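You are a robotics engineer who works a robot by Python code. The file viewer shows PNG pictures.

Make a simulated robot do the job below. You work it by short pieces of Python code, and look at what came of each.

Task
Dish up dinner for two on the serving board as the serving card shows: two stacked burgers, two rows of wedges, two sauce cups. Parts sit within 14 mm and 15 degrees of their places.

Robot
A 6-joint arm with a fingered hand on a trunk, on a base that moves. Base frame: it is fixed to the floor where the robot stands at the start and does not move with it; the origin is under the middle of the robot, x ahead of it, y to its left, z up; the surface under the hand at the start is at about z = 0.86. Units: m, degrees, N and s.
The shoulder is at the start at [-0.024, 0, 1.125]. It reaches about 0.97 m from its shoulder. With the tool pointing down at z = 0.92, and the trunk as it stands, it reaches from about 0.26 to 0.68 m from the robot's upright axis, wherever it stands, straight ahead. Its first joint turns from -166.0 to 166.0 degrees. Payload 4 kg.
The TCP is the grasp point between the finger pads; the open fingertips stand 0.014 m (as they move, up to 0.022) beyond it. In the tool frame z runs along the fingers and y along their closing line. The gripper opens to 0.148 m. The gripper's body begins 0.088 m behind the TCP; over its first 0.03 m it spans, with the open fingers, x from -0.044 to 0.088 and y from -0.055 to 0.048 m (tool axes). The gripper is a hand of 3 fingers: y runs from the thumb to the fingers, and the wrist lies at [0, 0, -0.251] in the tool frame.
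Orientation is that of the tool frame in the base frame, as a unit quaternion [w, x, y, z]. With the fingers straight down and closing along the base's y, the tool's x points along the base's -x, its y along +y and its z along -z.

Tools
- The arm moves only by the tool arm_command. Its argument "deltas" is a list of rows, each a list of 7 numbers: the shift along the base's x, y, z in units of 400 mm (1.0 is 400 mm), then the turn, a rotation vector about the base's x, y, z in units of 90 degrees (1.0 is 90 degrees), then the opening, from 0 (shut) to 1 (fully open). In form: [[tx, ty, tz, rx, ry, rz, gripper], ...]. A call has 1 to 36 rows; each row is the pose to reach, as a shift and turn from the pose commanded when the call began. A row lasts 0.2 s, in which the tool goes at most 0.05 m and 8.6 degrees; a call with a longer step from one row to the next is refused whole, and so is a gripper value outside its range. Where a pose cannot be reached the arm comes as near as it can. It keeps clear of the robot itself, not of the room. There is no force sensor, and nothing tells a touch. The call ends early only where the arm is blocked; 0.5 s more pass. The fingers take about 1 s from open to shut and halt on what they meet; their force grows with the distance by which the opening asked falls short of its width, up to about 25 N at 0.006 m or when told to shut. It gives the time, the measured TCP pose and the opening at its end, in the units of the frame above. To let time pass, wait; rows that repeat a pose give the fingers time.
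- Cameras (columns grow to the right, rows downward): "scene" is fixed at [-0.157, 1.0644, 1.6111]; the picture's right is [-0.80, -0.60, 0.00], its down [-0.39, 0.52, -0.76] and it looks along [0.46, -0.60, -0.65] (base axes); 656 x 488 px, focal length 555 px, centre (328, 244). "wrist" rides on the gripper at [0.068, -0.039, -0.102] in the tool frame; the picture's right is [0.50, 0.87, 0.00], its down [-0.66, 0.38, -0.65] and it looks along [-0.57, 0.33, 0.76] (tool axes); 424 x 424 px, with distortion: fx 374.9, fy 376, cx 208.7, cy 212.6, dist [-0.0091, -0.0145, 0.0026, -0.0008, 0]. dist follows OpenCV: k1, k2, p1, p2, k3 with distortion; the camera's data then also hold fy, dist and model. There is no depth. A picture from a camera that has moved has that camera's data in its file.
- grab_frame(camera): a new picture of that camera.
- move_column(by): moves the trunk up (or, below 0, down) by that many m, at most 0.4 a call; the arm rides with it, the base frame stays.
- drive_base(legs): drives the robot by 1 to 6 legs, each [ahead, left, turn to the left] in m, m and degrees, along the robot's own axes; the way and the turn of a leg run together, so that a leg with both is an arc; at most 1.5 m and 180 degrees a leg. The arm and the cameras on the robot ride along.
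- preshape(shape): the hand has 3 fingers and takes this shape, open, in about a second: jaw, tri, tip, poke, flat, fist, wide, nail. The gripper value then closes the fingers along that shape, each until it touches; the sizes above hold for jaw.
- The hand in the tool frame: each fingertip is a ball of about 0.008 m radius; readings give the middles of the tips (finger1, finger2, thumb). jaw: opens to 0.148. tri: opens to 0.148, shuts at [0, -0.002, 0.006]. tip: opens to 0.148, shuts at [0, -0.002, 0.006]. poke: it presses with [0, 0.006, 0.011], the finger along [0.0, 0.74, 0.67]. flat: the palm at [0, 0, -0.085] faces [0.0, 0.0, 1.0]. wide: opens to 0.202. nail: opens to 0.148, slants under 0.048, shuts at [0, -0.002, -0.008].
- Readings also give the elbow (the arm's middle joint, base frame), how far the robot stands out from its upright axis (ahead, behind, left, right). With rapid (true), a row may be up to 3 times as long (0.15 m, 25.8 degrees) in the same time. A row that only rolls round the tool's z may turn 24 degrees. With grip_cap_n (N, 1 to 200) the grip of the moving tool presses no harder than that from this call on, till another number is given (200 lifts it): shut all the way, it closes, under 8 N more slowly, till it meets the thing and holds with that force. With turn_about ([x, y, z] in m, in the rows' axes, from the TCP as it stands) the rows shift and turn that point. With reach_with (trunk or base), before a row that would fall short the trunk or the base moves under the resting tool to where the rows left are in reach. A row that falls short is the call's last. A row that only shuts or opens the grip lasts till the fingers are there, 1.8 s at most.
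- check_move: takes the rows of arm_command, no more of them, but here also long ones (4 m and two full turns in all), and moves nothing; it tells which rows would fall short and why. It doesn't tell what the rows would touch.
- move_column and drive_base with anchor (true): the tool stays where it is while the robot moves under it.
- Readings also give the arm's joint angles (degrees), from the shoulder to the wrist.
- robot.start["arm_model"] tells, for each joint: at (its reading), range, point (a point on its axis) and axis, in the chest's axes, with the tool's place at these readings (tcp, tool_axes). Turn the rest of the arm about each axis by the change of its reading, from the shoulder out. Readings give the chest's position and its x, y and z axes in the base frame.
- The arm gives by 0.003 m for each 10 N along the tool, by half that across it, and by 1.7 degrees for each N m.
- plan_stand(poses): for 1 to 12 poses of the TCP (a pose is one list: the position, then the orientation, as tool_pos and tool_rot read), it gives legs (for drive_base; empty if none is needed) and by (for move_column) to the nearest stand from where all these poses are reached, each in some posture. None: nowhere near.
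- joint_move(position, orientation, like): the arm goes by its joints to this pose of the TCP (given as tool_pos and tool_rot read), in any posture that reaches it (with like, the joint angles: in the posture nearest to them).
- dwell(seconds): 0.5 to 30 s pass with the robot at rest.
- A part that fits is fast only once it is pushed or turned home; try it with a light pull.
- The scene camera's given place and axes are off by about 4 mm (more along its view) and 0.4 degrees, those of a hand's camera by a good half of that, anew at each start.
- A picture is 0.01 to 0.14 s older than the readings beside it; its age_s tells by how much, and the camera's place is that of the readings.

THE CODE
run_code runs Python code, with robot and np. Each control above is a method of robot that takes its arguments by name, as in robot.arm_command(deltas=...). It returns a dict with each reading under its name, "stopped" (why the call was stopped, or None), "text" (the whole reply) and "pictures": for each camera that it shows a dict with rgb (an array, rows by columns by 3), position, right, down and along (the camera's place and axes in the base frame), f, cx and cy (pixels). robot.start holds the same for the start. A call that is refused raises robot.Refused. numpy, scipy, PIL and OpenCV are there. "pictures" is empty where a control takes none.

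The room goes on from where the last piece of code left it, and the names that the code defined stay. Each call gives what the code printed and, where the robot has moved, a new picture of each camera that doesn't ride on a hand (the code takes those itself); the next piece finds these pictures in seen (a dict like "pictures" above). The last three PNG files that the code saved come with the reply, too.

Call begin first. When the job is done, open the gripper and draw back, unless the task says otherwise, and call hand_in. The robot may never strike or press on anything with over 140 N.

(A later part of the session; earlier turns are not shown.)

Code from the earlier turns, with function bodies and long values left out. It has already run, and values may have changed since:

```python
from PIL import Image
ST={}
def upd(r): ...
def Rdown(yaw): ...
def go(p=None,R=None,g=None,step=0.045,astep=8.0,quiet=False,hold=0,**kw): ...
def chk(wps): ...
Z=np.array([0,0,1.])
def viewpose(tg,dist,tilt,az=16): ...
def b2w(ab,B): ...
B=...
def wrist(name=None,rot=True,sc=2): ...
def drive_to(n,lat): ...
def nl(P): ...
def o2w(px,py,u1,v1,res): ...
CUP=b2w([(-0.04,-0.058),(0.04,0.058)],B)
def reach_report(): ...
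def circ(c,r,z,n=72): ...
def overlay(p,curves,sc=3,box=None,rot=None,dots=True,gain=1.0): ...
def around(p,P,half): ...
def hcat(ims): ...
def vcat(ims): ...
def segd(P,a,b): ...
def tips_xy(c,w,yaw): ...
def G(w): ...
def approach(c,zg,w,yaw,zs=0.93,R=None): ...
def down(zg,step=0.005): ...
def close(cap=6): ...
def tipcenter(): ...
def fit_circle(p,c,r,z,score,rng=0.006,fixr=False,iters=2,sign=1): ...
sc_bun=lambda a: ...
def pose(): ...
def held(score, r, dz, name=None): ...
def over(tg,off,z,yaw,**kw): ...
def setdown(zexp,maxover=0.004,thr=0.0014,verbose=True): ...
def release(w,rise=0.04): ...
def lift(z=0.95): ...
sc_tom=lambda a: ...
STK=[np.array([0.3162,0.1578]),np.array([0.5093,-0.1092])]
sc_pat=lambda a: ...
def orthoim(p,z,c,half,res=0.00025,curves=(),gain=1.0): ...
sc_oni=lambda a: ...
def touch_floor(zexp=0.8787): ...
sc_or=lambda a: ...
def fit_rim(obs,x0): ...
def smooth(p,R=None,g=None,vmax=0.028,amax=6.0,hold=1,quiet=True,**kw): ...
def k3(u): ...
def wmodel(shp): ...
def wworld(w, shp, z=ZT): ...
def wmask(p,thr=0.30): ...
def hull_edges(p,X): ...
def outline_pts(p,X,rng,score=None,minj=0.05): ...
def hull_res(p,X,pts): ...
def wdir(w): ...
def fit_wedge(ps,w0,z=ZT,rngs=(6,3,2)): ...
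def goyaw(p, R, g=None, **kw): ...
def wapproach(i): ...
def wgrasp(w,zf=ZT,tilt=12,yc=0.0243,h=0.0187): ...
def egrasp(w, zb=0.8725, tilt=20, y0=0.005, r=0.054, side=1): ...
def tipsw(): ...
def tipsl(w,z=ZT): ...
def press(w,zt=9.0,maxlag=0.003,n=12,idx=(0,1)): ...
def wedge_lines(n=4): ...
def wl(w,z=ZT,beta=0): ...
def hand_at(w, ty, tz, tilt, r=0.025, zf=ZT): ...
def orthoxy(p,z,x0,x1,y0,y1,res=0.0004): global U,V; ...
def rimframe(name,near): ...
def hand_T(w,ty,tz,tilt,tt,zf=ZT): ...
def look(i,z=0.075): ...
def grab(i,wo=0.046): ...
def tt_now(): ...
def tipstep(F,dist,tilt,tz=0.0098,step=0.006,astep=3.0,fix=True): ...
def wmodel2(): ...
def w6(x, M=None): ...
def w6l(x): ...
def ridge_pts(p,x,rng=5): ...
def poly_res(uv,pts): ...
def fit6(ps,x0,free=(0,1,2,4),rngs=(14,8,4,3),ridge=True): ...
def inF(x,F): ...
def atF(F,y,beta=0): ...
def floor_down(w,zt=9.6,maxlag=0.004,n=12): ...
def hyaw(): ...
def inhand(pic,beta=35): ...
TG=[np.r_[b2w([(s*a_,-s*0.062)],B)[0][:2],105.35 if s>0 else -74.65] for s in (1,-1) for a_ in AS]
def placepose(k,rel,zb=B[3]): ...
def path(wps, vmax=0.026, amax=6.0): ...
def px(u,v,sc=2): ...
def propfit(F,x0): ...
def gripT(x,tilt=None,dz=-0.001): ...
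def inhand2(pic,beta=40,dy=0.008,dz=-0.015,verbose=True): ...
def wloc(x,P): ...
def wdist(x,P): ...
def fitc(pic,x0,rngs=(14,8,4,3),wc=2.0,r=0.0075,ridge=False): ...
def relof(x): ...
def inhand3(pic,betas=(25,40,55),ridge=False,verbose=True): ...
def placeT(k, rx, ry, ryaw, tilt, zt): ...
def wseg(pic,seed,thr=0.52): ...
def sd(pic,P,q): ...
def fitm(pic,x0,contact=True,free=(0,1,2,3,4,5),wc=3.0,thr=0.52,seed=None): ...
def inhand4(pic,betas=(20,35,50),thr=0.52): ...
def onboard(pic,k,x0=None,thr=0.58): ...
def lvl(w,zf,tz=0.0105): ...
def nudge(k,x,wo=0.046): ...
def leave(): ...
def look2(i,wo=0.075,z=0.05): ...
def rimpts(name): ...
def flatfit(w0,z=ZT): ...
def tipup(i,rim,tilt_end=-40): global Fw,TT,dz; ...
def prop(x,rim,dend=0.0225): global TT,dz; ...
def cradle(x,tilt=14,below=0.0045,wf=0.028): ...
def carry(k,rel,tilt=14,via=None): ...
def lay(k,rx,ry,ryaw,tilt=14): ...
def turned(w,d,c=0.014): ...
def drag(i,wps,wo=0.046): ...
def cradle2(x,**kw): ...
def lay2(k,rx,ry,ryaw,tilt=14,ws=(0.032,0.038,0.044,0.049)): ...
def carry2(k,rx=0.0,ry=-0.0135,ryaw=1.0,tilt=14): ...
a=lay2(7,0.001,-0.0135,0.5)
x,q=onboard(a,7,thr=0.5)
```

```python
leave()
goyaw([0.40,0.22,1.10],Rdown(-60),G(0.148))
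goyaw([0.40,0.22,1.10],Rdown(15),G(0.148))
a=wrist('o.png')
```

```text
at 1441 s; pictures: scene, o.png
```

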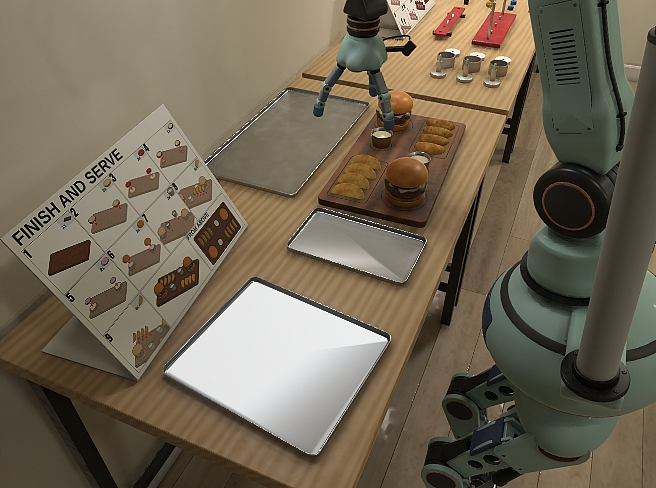

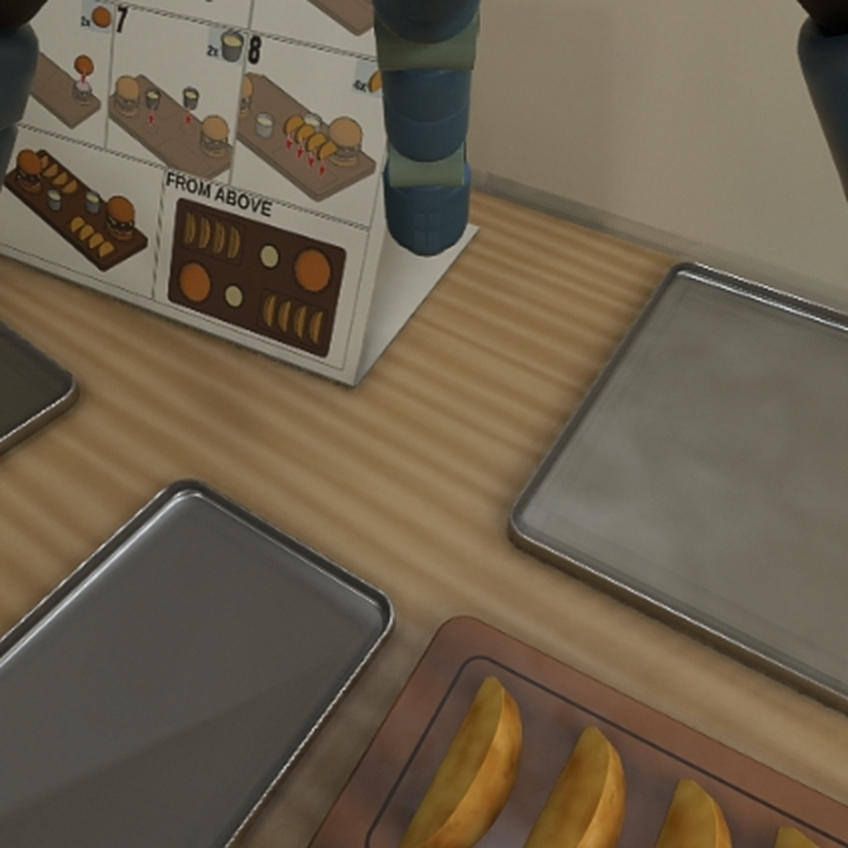

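```python
outs=[];FV=[]
for ab in ((-0.11,0.0),(0.11,0.0)):
    tg=b2w([ab],B)[0]+np.array([0.9643,0.2647,0])*0.035
    p,R=viewpose(tg,0.40,12,az=15.35); c=chk([(p,R)]); print(p,c)
    if 'every' not in c: continue
    go(p,R,quiet=True,hold=2); a=wrist(); FV.append(a)
    cv=[np.vstack([np.vstack(w6l(np.r_[TG[k],B[3],0,0])[1:])[::2] for k in range(8)]),
        np.vstack([np.c_[c_[0]+0.0265*np.cos(np.arange(0,6.28,0.2)),c_[1]+0.0265*np.sin(np.arange(0,6.28,0.2)),np.full(32,0.916)] for c_ in CUP]),
        np.vstack([np.c_[c_[0]+0.047*np.cos(np.arange(0,6.28,0.2)),c_[1]+0.047*np.sin(np.arange(0,6.28,0.2)),np.full(32,0.948)] for c_ in STK])]
    outs.append(overlay(a,cv,sc=2))
hcat(outs).save('o.png')
```

```text
[0.3572 0.1224 1.1416] every row is in reach
[ 0.4154 -0.0898  1.1416] every row is in reach
at 1445 s; pictures: scene, o.png
```

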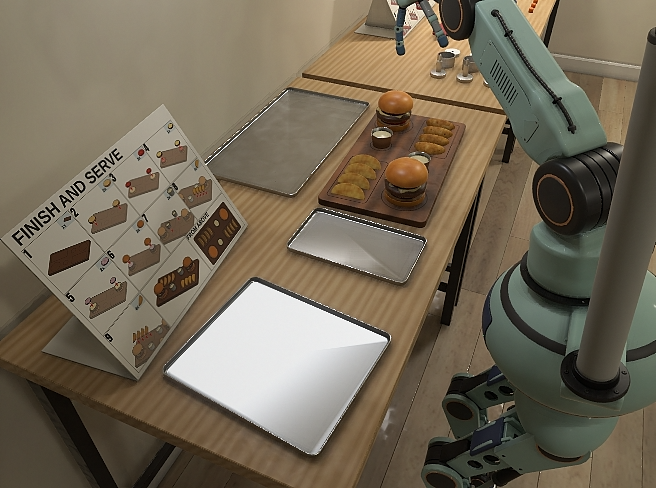

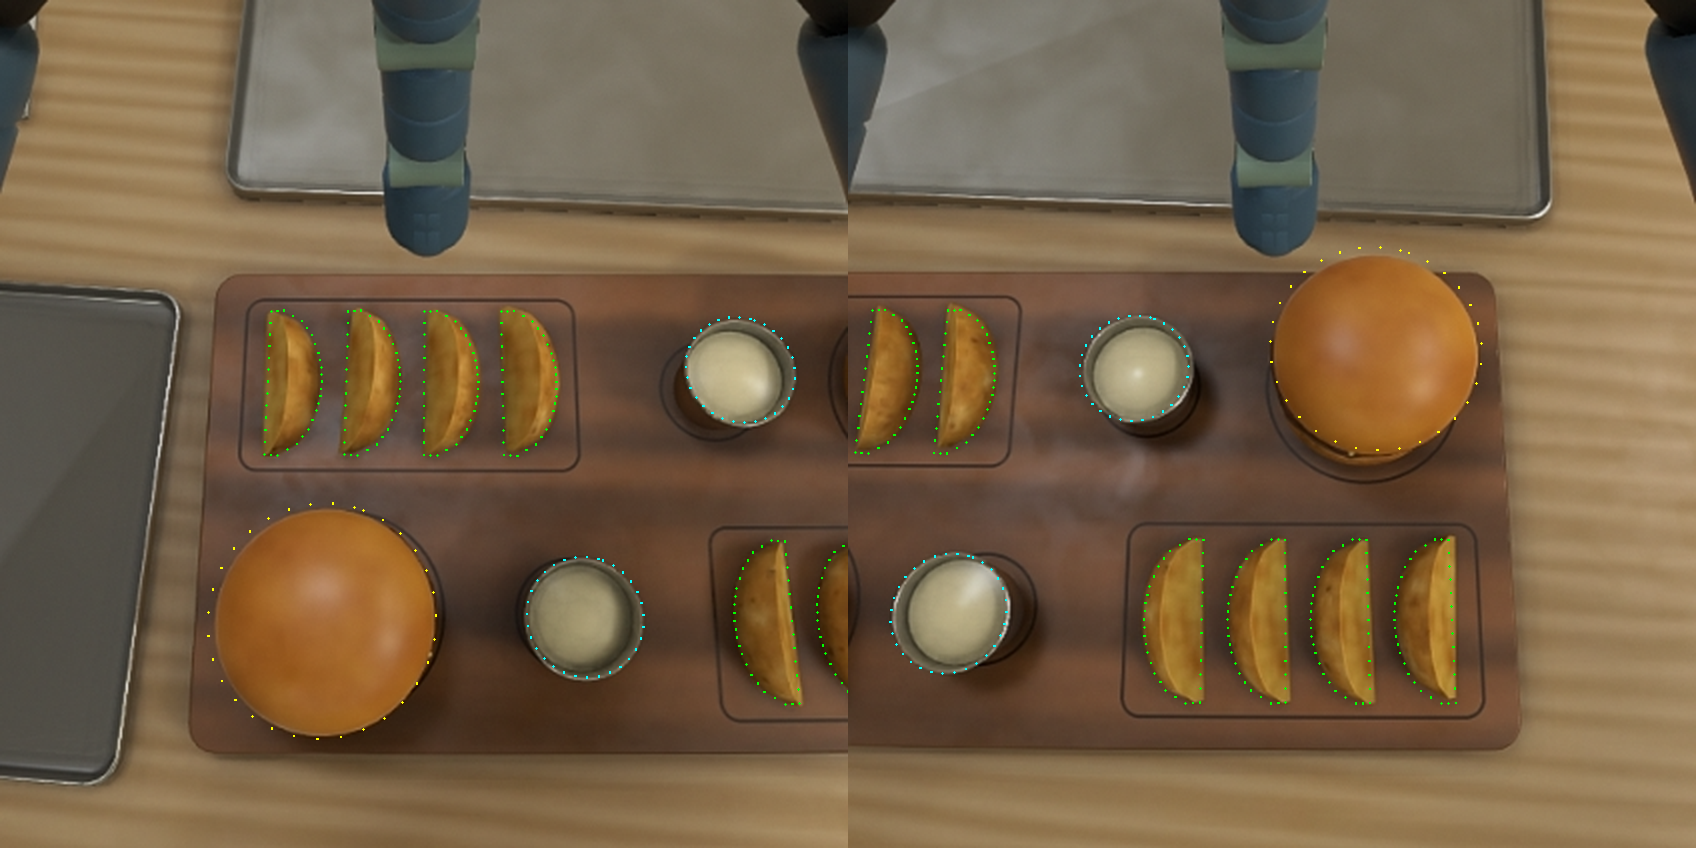

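```python
tg=b2w([(0,0)],B)[0]+Z*0.04
p,R=viewpose(tg,0.46,42,az=-20); c=chk([(p,R)]); print(p,c)
if 'every' in c: go(p,R,quiet=True,hold=2)
upd(robot.dwell(seconds=3))
a=wrist('w.png'); print(ST['tool_pos'],ST['grip_width'])
s_=robot.grab_frame(camera='scene')['pictures']['scene']
Image.fromarray(s_['rgb']).crop((300,75,490,240)).resize((1140,990),Image.LANCZOS).save('o.png')
```

```text
[0.2002 0.1008 1.1596] every row is in reach
[0.203, 0.1012, 1.1561] 0.1465
at 1450 s; pictures: scene, w.png, o.png
```

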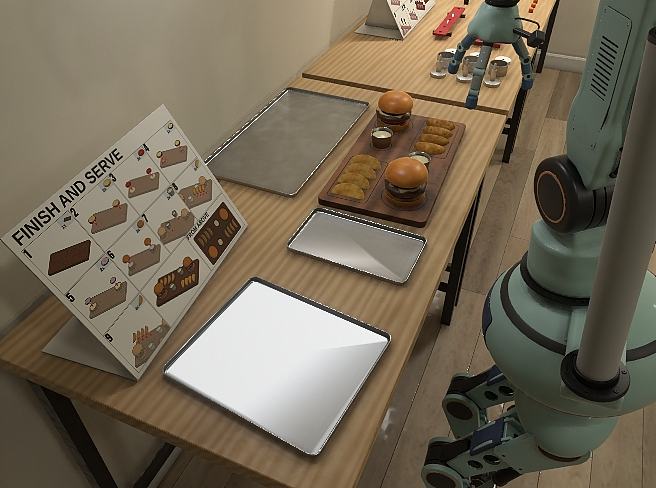

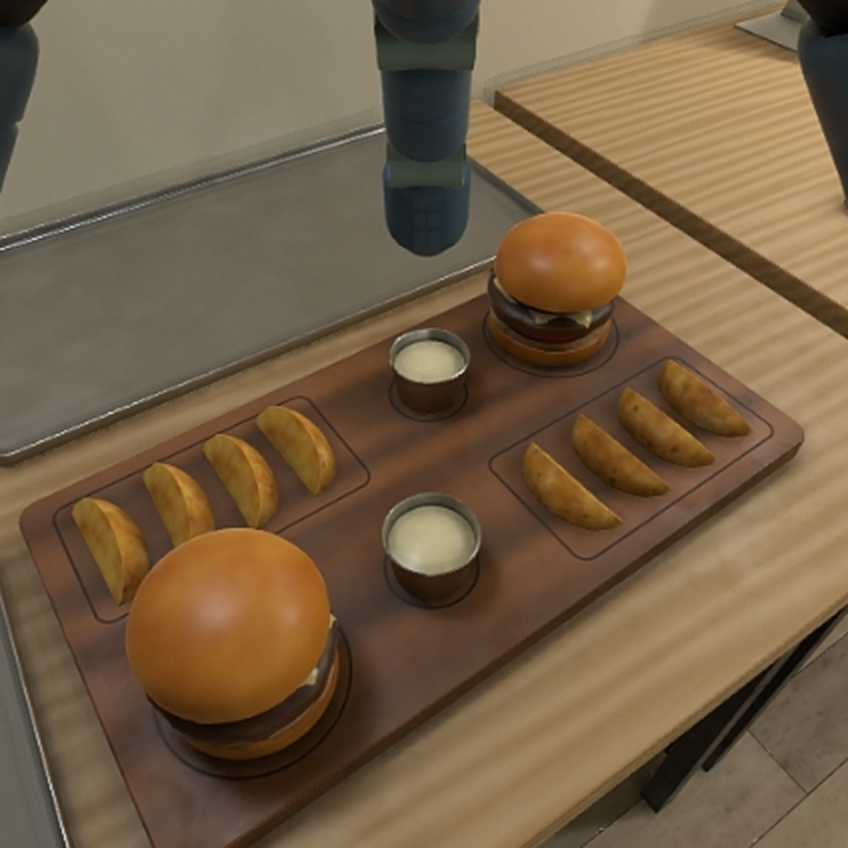

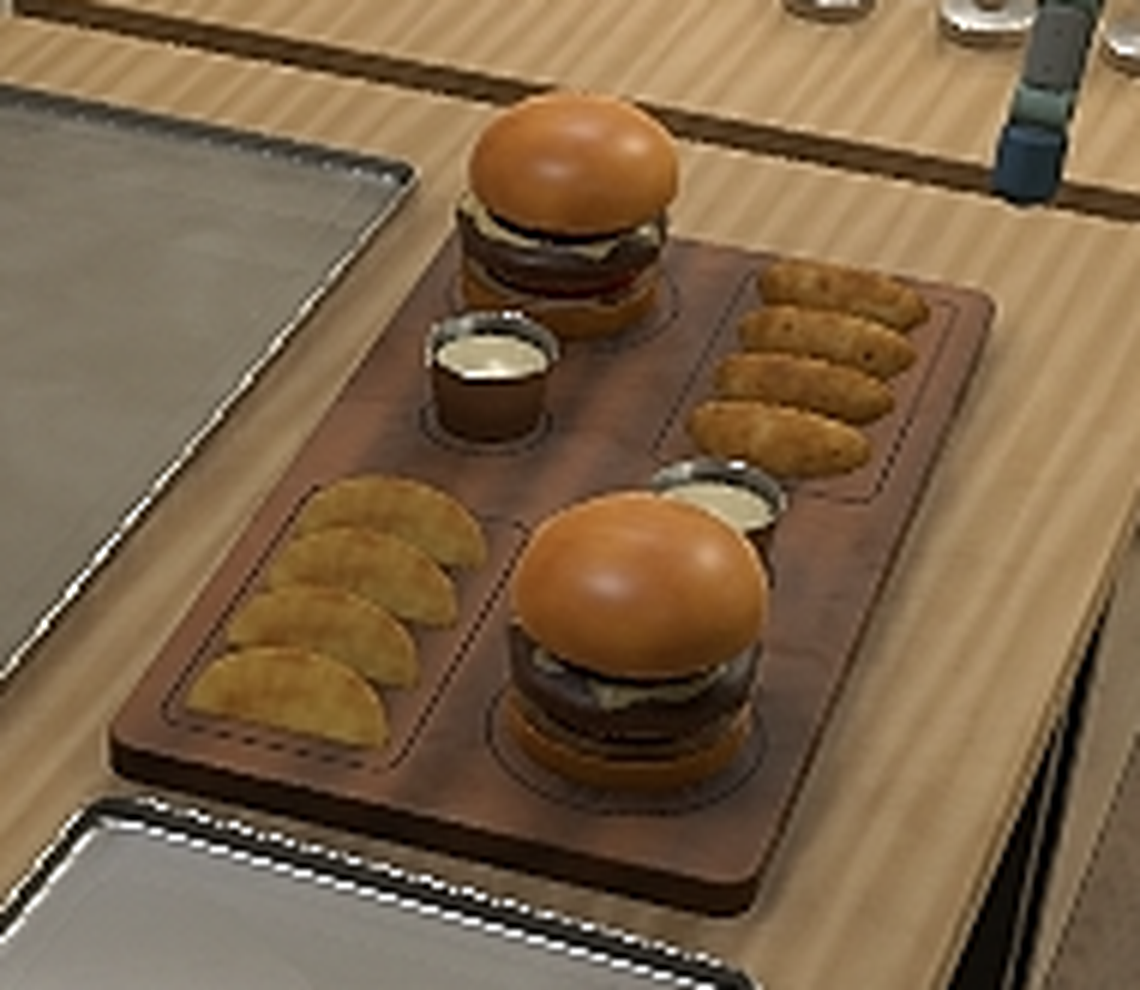

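Request:
hand_in()

```text
Handed in.
```

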